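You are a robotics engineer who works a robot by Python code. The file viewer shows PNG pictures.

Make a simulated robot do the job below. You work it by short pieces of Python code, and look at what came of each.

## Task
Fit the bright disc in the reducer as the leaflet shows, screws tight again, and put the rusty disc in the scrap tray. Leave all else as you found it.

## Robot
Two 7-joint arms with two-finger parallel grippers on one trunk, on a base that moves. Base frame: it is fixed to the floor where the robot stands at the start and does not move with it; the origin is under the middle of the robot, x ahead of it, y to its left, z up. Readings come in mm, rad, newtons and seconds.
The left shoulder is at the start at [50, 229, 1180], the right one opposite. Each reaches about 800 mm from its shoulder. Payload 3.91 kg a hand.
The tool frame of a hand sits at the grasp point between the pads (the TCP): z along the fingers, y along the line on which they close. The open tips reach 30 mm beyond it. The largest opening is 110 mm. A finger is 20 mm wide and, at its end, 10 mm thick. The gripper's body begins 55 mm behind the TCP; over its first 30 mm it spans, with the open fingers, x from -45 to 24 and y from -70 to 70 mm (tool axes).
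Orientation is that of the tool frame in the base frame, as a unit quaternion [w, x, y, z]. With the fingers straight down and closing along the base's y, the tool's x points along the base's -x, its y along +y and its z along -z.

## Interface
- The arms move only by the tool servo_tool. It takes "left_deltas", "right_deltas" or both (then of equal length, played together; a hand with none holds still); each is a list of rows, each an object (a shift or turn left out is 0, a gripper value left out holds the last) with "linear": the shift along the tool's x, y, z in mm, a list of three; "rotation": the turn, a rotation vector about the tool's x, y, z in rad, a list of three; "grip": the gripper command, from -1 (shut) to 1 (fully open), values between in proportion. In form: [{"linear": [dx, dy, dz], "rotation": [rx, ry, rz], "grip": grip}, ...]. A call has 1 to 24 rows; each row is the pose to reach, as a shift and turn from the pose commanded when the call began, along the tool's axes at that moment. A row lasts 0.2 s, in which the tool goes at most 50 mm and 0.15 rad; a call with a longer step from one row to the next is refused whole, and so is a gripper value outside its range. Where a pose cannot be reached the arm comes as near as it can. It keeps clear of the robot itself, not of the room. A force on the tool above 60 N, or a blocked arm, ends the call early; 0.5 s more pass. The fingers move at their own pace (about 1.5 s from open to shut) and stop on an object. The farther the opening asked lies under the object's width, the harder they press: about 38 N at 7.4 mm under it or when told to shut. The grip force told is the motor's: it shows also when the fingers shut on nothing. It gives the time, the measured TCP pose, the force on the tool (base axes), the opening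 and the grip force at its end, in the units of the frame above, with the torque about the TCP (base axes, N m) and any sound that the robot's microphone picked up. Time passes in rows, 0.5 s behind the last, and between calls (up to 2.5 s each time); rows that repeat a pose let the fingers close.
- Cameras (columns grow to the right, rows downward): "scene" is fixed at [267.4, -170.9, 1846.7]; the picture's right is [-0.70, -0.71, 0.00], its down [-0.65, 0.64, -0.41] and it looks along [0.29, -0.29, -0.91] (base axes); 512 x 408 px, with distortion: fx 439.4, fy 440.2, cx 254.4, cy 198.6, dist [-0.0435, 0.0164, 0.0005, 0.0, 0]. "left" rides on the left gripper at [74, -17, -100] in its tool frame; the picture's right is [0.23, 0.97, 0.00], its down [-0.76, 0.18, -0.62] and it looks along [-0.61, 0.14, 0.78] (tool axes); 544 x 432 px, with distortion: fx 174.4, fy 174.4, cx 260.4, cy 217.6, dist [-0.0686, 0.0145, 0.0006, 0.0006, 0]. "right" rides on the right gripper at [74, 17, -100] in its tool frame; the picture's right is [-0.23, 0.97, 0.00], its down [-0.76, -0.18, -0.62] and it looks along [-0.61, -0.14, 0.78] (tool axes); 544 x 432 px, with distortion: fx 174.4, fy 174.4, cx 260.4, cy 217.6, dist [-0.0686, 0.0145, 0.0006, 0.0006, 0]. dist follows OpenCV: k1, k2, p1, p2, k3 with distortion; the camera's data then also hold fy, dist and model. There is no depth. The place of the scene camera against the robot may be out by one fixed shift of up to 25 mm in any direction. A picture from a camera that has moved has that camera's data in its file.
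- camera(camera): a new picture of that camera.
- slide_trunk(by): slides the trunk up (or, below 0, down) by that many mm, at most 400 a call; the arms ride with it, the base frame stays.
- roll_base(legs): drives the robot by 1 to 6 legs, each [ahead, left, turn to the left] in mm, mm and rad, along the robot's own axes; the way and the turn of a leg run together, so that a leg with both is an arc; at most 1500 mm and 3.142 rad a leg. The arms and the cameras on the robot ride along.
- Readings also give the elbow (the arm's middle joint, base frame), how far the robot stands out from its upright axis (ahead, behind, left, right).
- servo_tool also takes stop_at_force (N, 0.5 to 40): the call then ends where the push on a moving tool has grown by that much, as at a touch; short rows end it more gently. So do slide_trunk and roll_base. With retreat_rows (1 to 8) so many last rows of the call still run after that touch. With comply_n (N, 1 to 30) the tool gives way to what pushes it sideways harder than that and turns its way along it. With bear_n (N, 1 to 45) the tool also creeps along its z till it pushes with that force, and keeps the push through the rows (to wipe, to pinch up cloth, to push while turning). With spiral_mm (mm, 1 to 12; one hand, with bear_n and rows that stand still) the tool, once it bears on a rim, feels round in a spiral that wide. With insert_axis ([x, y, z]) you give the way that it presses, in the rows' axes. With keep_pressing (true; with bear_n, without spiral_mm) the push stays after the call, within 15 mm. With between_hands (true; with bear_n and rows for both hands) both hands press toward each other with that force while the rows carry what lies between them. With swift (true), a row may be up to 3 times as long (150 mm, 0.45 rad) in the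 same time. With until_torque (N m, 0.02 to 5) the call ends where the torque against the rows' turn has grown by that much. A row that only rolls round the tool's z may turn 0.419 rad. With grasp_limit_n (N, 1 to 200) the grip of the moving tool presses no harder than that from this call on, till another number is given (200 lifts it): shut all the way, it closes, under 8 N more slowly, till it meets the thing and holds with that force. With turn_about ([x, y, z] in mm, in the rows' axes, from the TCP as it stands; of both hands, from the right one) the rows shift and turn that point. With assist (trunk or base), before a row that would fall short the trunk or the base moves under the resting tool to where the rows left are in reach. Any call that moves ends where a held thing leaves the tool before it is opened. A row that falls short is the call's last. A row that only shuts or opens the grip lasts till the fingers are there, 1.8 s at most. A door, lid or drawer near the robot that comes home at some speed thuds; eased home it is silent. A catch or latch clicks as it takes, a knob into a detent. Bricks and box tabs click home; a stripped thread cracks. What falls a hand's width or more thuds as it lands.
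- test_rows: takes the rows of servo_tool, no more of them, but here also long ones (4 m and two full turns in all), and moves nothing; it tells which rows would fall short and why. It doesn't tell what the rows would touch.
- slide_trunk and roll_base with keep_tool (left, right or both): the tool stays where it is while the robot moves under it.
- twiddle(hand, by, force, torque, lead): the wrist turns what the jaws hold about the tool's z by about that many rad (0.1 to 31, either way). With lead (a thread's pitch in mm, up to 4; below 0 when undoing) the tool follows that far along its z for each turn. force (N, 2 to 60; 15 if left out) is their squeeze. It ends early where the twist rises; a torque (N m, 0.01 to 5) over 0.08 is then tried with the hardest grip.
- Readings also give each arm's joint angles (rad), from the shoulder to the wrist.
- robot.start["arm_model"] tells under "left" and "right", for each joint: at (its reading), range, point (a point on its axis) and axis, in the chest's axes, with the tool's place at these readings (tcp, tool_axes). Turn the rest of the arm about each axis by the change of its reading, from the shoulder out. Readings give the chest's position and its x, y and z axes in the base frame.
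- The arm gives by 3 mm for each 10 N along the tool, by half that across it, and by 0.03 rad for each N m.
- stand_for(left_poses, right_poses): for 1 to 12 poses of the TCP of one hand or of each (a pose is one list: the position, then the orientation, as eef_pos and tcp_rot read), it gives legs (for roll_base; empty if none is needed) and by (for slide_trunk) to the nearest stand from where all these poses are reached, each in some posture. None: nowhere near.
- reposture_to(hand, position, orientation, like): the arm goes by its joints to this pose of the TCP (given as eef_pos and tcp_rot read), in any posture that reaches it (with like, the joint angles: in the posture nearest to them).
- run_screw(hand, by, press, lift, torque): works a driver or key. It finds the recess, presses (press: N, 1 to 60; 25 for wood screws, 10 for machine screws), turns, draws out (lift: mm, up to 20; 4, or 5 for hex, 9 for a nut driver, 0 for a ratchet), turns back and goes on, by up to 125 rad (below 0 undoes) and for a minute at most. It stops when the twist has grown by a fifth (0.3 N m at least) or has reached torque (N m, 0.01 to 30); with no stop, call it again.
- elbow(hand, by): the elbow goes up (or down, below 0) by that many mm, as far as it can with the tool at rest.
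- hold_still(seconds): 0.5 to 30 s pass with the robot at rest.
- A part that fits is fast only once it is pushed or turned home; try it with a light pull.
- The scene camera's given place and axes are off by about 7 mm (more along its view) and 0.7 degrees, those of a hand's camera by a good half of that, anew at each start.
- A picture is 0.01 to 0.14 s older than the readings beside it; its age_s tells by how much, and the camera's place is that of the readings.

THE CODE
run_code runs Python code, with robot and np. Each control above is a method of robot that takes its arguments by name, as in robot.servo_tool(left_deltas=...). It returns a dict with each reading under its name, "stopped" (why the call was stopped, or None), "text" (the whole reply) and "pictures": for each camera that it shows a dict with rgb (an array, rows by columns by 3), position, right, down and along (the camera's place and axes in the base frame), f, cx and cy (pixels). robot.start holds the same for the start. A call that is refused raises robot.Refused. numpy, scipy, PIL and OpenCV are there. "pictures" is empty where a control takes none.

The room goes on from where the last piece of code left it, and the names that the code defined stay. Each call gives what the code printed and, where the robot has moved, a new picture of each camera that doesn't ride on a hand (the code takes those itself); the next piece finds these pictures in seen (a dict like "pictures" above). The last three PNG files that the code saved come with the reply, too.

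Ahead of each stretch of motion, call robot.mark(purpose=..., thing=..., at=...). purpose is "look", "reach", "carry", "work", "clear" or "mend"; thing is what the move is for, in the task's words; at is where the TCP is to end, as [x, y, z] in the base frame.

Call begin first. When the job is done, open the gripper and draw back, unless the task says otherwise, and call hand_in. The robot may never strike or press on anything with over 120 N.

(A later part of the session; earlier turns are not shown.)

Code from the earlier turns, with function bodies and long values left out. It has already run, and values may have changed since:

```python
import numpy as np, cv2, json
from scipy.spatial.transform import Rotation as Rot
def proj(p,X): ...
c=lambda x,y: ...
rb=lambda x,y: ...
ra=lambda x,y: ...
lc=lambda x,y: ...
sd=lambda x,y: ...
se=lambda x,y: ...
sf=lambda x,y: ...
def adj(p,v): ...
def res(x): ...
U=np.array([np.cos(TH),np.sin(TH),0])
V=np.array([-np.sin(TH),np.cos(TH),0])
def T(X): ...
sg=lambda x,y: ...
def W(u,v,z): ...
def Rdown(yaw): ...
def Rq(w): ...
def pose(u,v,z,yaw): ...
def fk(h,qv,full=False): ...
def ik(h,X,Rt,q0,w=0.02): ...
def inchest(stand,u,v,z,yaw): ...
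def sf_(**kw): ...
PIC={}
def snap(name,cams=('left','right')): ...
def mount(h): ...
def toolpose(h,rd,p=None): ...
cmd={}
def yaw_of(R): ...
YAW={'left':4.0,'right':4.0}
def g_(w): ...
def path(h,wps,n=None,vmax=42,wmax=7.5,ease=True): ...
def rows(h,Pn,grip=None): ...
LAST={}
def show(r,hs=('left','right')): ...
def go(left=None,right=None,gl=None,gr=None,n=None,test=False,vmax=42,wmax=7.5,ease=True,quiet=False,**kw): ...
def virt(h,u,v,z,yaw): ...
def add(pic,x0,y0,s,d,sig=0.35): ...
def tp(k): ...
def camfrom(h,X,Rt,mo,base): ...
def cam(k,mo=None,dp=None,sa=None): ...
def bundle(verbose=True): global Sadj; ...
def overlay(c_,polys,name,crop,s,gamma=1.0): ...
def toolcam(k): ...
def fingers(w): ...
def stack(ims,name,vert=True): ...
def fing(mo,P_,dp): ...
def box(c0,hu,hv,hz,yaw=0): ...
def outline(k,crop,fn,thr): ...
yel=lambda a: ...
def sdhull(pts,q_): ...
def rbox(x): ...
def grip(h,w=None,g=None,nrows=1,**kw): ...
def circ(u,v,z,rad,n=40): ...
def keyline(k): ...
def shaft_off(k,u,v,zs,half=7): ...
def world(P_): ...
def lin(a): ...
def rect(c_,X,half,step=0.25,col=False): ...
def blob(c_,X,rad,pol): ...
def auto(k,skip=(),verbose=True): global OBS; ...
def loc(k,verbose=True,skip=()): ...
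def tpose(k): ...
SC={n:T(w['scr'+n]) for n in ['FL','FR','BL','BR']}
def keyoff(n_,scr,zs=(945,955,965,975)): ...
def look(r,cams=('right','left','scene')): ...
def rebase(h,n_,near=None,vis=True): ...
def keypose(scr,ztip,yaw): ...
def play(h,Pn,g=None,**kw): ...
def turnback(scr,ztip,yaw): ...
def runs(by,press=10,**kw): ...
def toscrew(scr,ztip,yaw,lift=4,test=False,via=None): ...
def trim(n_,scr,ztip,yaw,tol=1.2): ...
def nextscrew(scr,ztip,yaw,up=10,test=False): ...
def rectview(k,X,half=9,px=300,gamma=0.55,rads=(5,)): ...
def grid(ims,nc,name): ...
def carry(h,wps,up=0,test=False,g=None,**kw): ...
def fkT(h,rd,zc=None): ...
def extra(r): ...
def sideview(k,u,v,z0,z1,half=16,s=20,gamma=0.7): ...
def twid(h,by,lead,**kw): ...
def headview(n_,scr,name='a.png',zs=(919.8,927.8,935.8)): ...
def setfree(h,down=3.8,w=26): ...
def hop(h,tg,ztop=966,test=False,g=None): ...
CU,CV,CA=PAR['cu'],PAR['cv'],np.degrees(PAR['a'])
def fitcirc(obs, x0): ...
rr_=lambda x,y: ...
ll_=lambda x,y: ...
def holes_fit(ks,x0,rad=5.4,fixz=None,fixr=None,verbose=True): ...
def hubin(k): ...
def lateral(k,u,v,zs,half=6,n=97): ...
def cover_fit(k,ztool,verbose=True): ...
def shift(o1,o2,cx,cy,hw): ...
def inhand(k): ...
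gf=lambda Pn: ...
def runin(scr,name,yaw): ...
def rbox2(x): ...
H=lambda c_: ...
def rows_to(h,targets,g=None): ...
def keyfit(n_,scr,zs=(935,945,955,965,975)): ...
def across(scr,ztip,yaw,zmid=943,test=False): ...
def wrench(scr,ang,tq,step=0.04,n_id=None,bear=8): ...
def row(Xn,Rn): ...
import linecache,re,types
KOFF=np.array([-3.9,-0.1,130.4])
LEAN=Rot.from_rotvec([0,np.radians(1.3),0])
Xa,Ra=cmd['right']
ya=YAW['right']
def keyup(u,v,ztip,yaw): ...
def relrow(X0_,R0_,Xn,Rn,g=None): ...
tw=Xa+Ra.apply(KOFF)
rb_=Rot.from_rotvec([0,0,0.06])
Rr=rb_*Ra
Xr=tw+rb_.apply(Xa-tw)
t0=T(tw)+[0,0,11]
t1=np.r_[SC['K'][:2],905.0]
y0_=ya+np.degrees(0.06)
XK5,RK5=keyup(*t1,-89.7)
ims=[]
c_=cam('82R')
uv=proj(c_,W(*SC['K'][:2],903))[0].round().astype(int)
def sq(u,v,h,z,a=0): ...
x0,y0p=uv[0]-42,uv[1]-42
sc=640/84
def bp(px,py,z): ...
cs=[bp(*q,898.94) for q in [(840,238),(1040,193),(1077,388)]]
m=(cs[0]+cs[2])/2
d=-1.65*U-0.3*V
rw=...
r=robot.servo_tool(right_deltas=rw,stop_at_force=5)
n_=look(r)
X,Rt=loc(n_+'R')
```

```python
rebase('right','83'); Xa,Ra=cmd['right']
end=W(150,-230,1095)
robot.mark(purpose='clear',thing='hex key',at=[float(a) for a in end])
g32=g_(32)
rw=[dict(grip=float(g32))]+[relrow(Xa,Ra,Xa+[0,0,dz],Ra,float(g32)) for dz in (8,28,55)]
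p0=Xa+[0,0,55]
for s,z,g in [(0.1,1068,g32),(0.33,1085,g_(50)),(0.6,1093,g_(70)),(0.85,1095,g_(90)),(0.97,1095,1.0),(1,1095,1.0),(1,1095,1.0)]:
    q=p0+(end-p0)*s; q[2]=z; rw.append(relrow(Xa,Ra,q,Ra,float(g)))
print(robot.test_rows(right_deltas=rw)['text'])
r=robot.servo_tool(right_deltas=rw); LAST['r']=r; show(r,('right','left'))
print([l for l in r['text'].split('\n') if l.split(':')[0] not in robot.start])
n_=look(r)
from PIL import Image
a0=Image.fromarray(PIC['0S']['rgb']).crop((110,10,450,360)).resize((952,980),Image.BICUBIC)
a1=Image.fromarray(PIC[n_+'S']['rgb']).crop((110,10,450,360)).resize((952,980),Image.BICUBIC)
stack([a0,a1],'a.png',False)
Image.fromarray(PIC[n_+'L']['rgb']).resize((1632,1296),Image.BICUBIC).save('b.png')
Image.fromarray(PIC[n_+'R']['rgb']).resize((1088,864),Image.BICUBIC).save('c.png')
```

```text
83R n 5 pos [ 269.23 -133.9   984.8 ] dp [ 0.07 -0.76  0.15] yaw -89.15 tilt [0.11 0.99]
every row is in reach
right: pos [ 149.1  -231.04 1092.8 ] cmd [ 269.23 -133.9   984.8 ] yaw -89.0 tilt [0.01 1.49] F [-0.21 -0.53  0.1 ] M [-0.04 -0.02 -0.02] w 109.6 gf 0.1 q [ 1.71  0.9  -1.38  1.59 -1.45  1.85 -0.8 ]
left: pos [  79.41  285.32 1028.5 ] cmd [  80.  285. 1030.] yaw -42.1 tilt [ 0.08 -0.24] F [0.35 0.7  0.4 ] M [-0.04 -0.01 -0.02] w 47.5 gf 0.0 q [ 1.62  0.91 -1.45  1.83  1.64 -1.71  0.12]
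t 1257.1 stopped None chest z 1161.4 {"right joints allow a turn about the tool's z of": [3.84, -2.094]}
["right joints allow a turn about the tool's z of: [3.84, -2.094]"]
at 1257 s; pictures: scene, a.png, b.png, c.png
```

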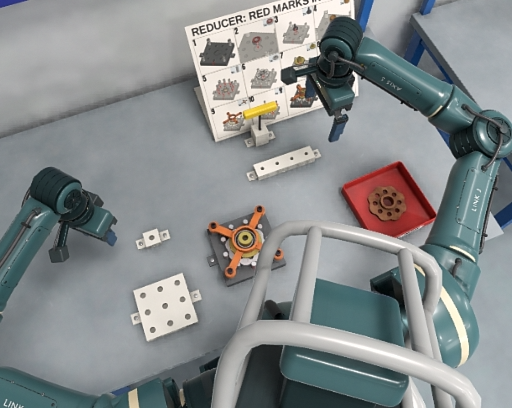

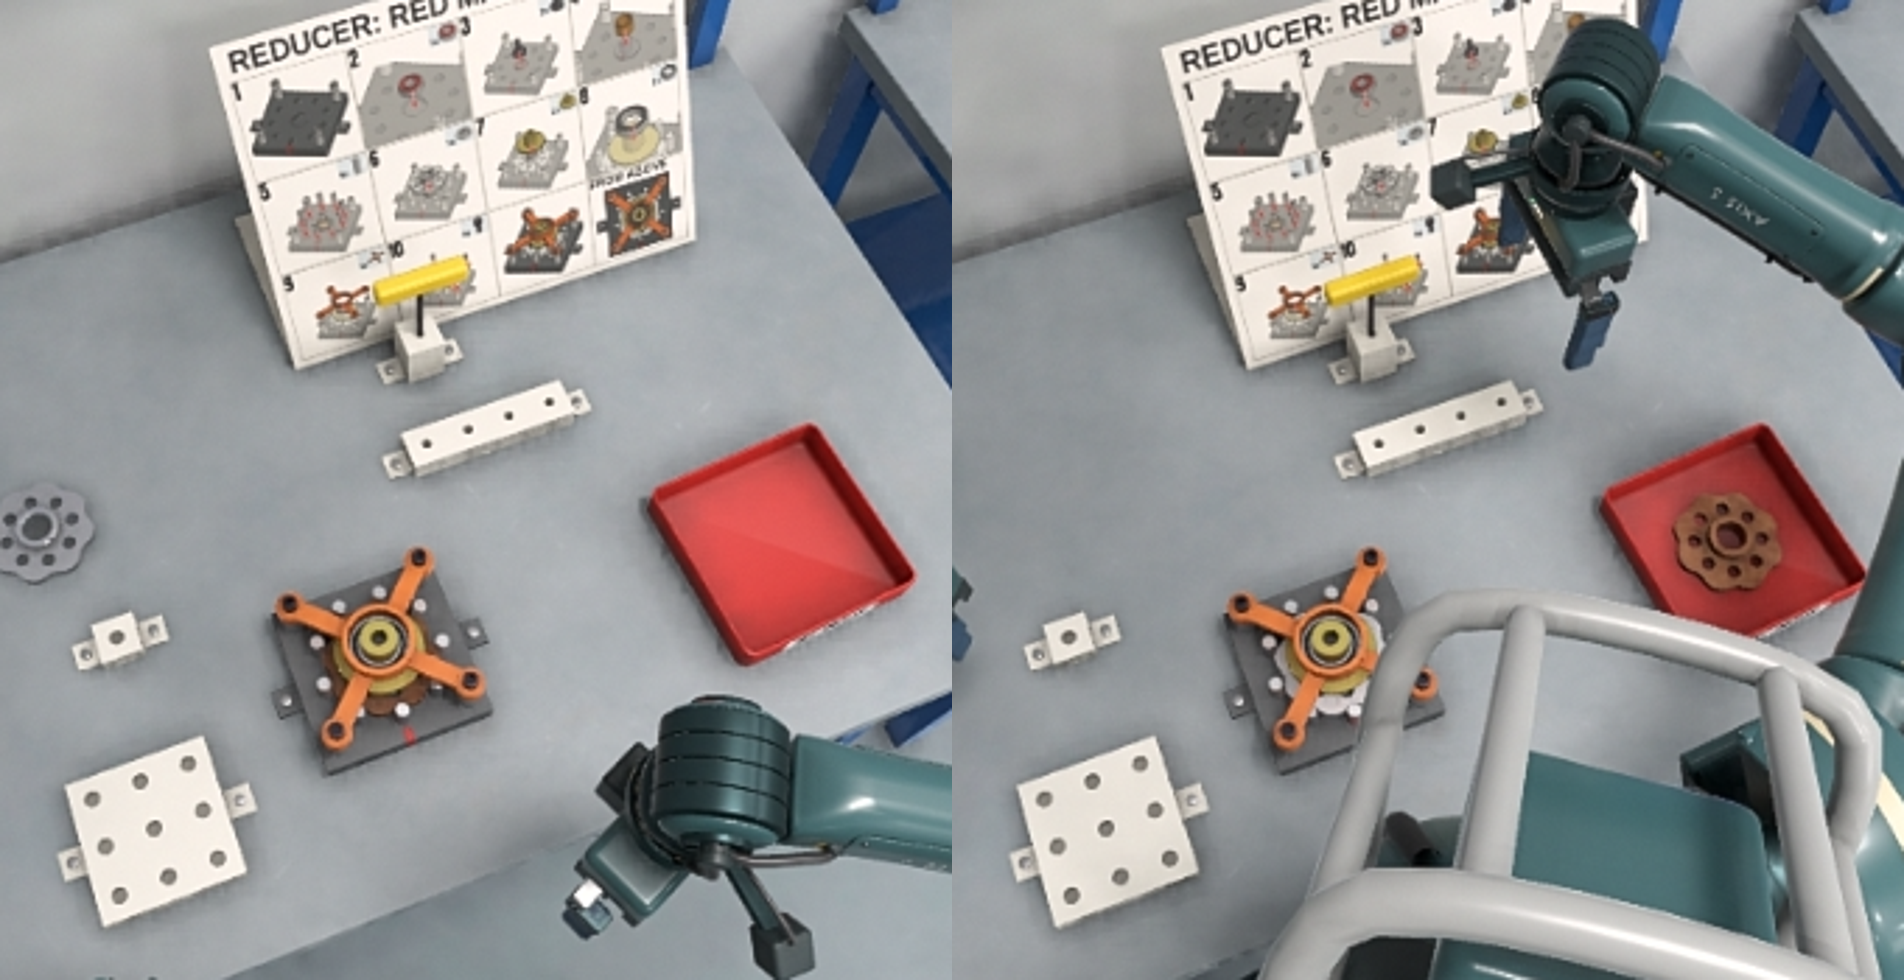

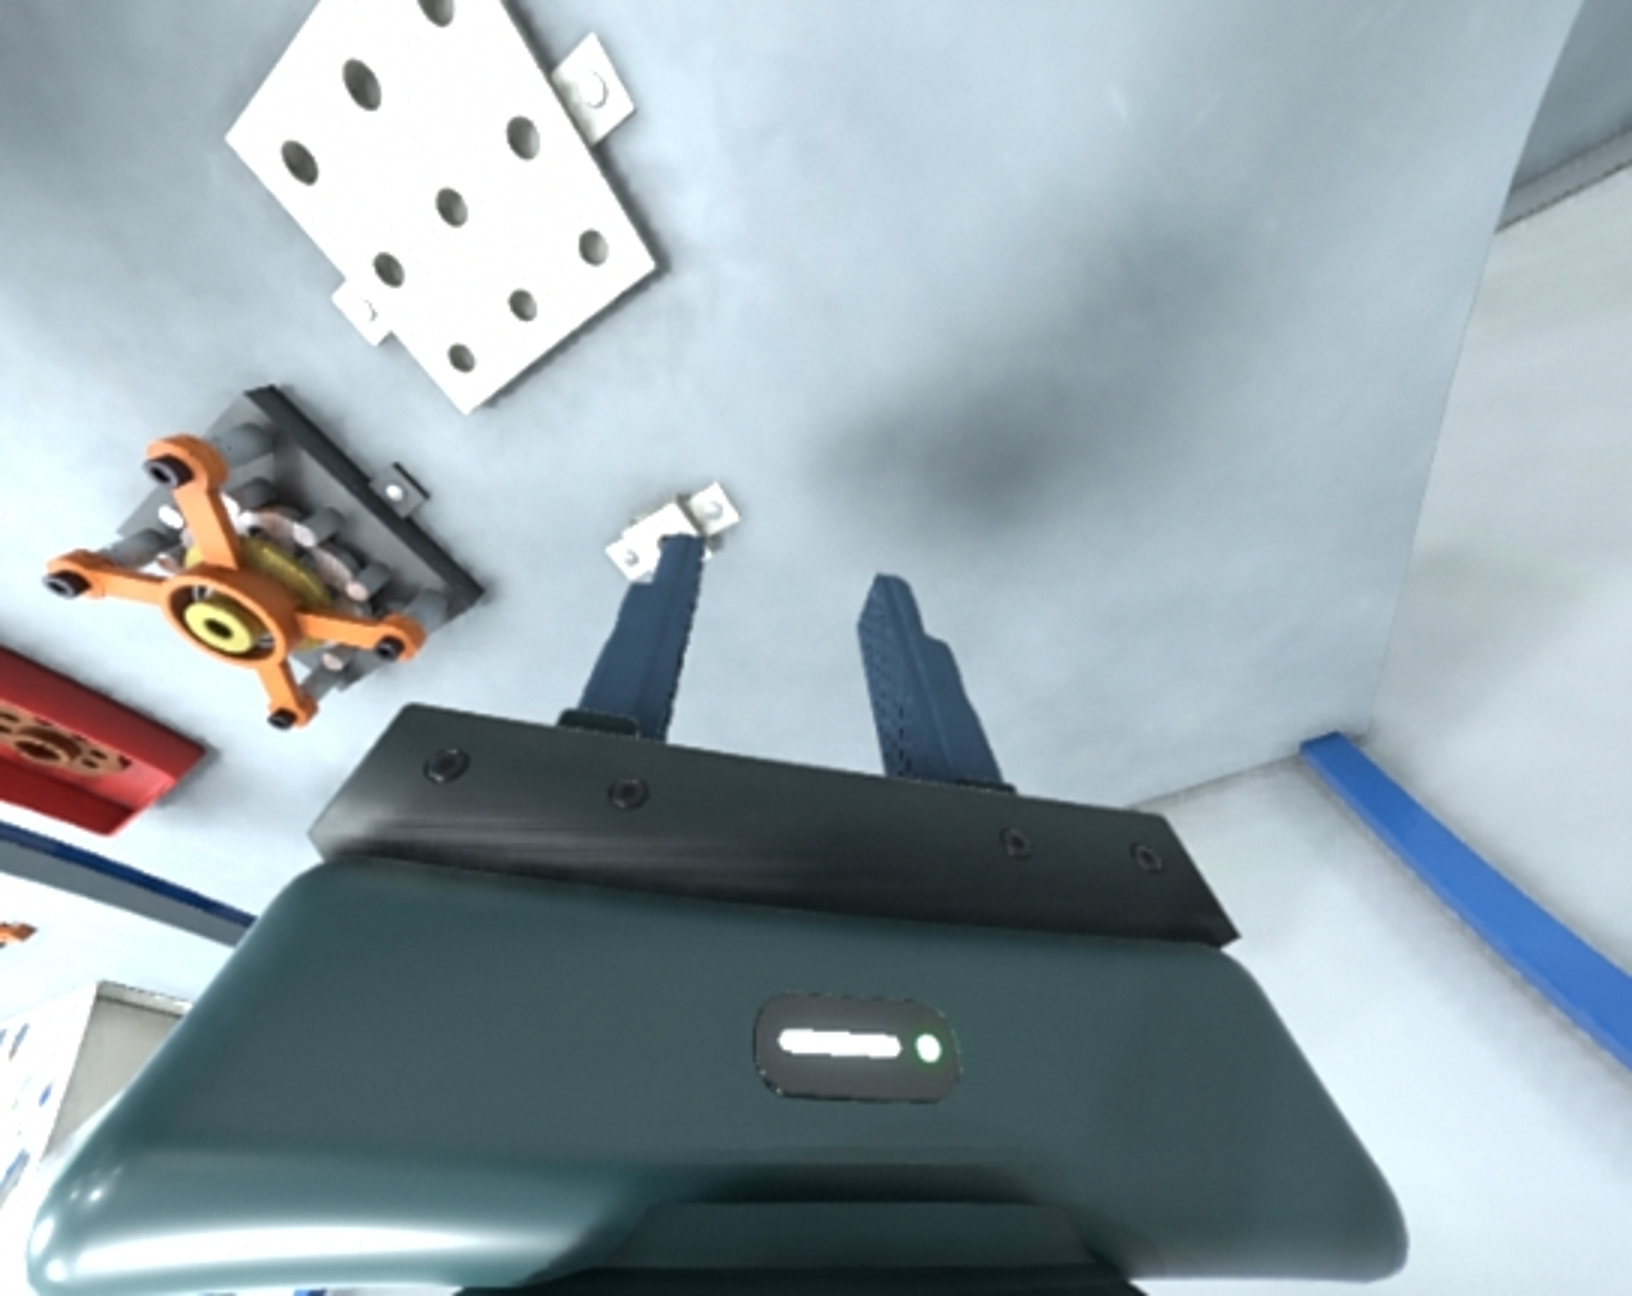

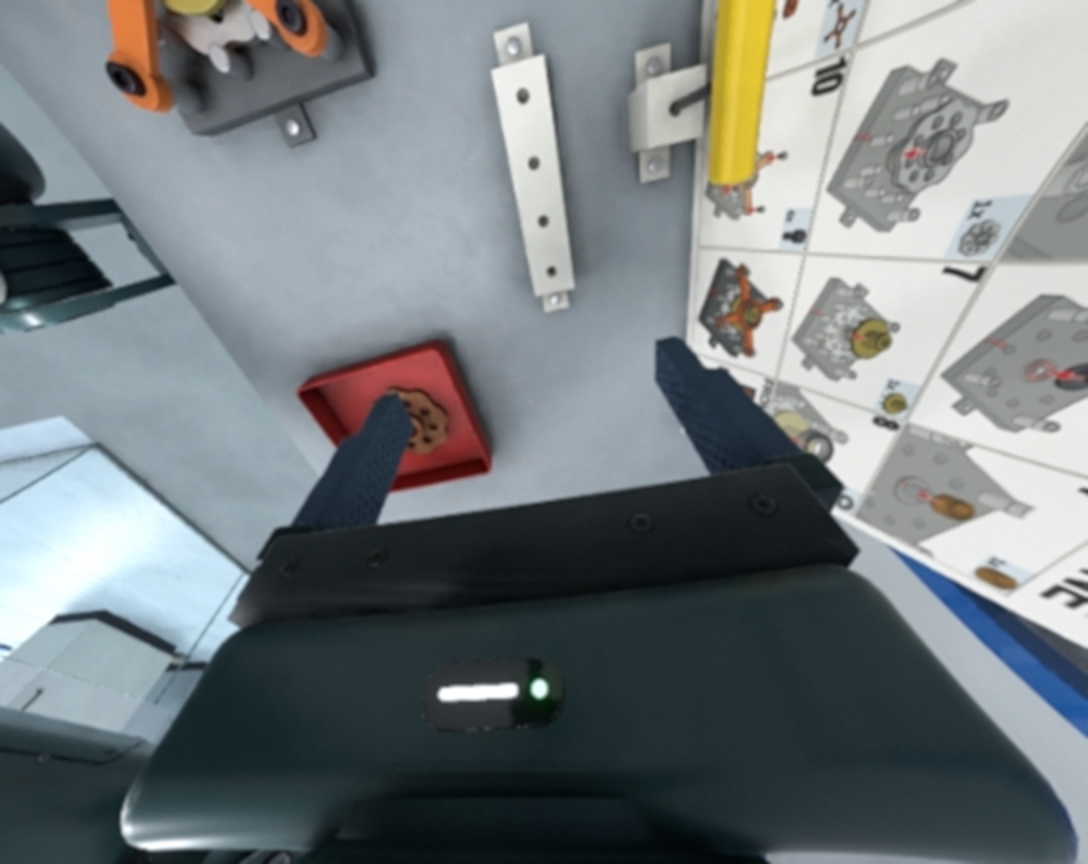

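```python
ks=[k for k in PIC if k.endswith('L')]
now=PIC[n_+'L']['position']
early=[k for k in ks if np.linalg.norm(np.array(PIC[k]['position'])-now)<6]
print(early)
ims=[]
for k in [early[0],n_+'L']:
    loc(k,False); c_=cam(k); uv=proj(c_,W(CU,CV,900))[0].round().astype(int)
    pl=[(circ(*SC[s][:2],919.8,6.3),(0,255,0)) for s in ('FL','FR','BL','BR')]+[(circ(CU,CV,927,15),(255,0,0))]
    x0=max(0,uv[0]-80)
    ims.append(overlay(c_,pl,None,(x0,uv[1]-60,x0+160,uv[1]+60),6,0.9))
stack(ims,'a.png',False)
```

```text
['2L', '4L', '5L', '6L', '7L', '8L', '9L', '10L', '11L', '12L', '13L', '14L', '15L', '16L', '17L', '18L', '19L', '21L', '22L', '23L', '24L', '25L', '26L', '27L', '28L', '29L', '30L', '31L', '32L', '33L', '34L', '35L', '51L', '52L', '53L', '54L', '55L', '56L', '57L', '58L', '59L', '60L', '61L', '62L', '63L', '64L', '65L', '66L', '67L', '68L', '70L', '71L', '72L', '73L', '74L', '75L', '76L', '77L', '78L', '79L', '80L', '81L', '82L', '83L', '84L']
at 1257 s; pictures: a.png
```

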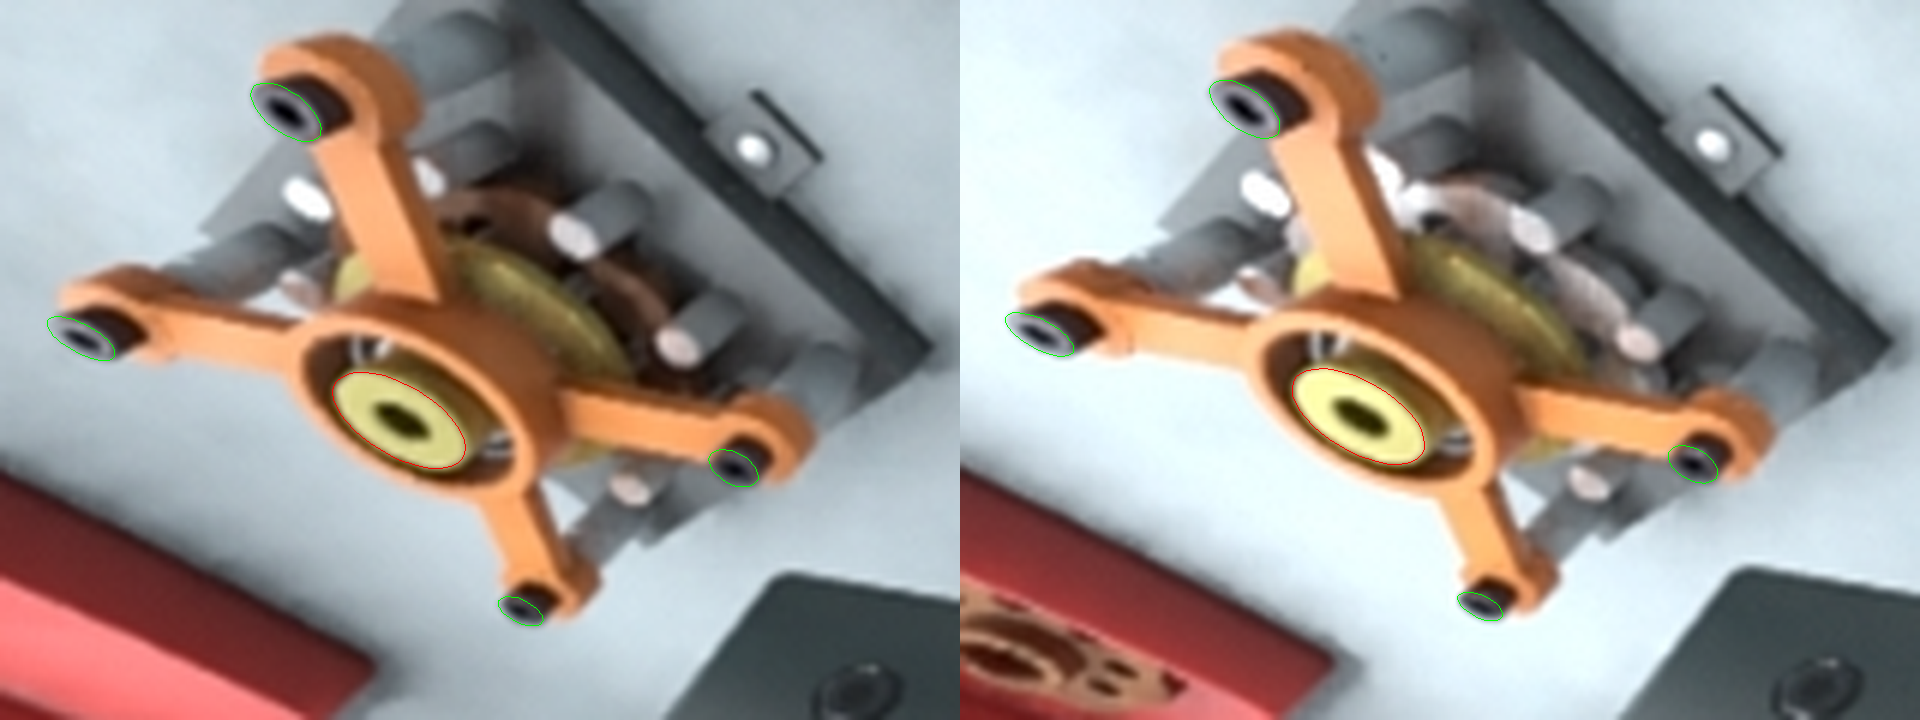

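Request:
hand_in()

```text
Handed in.
```

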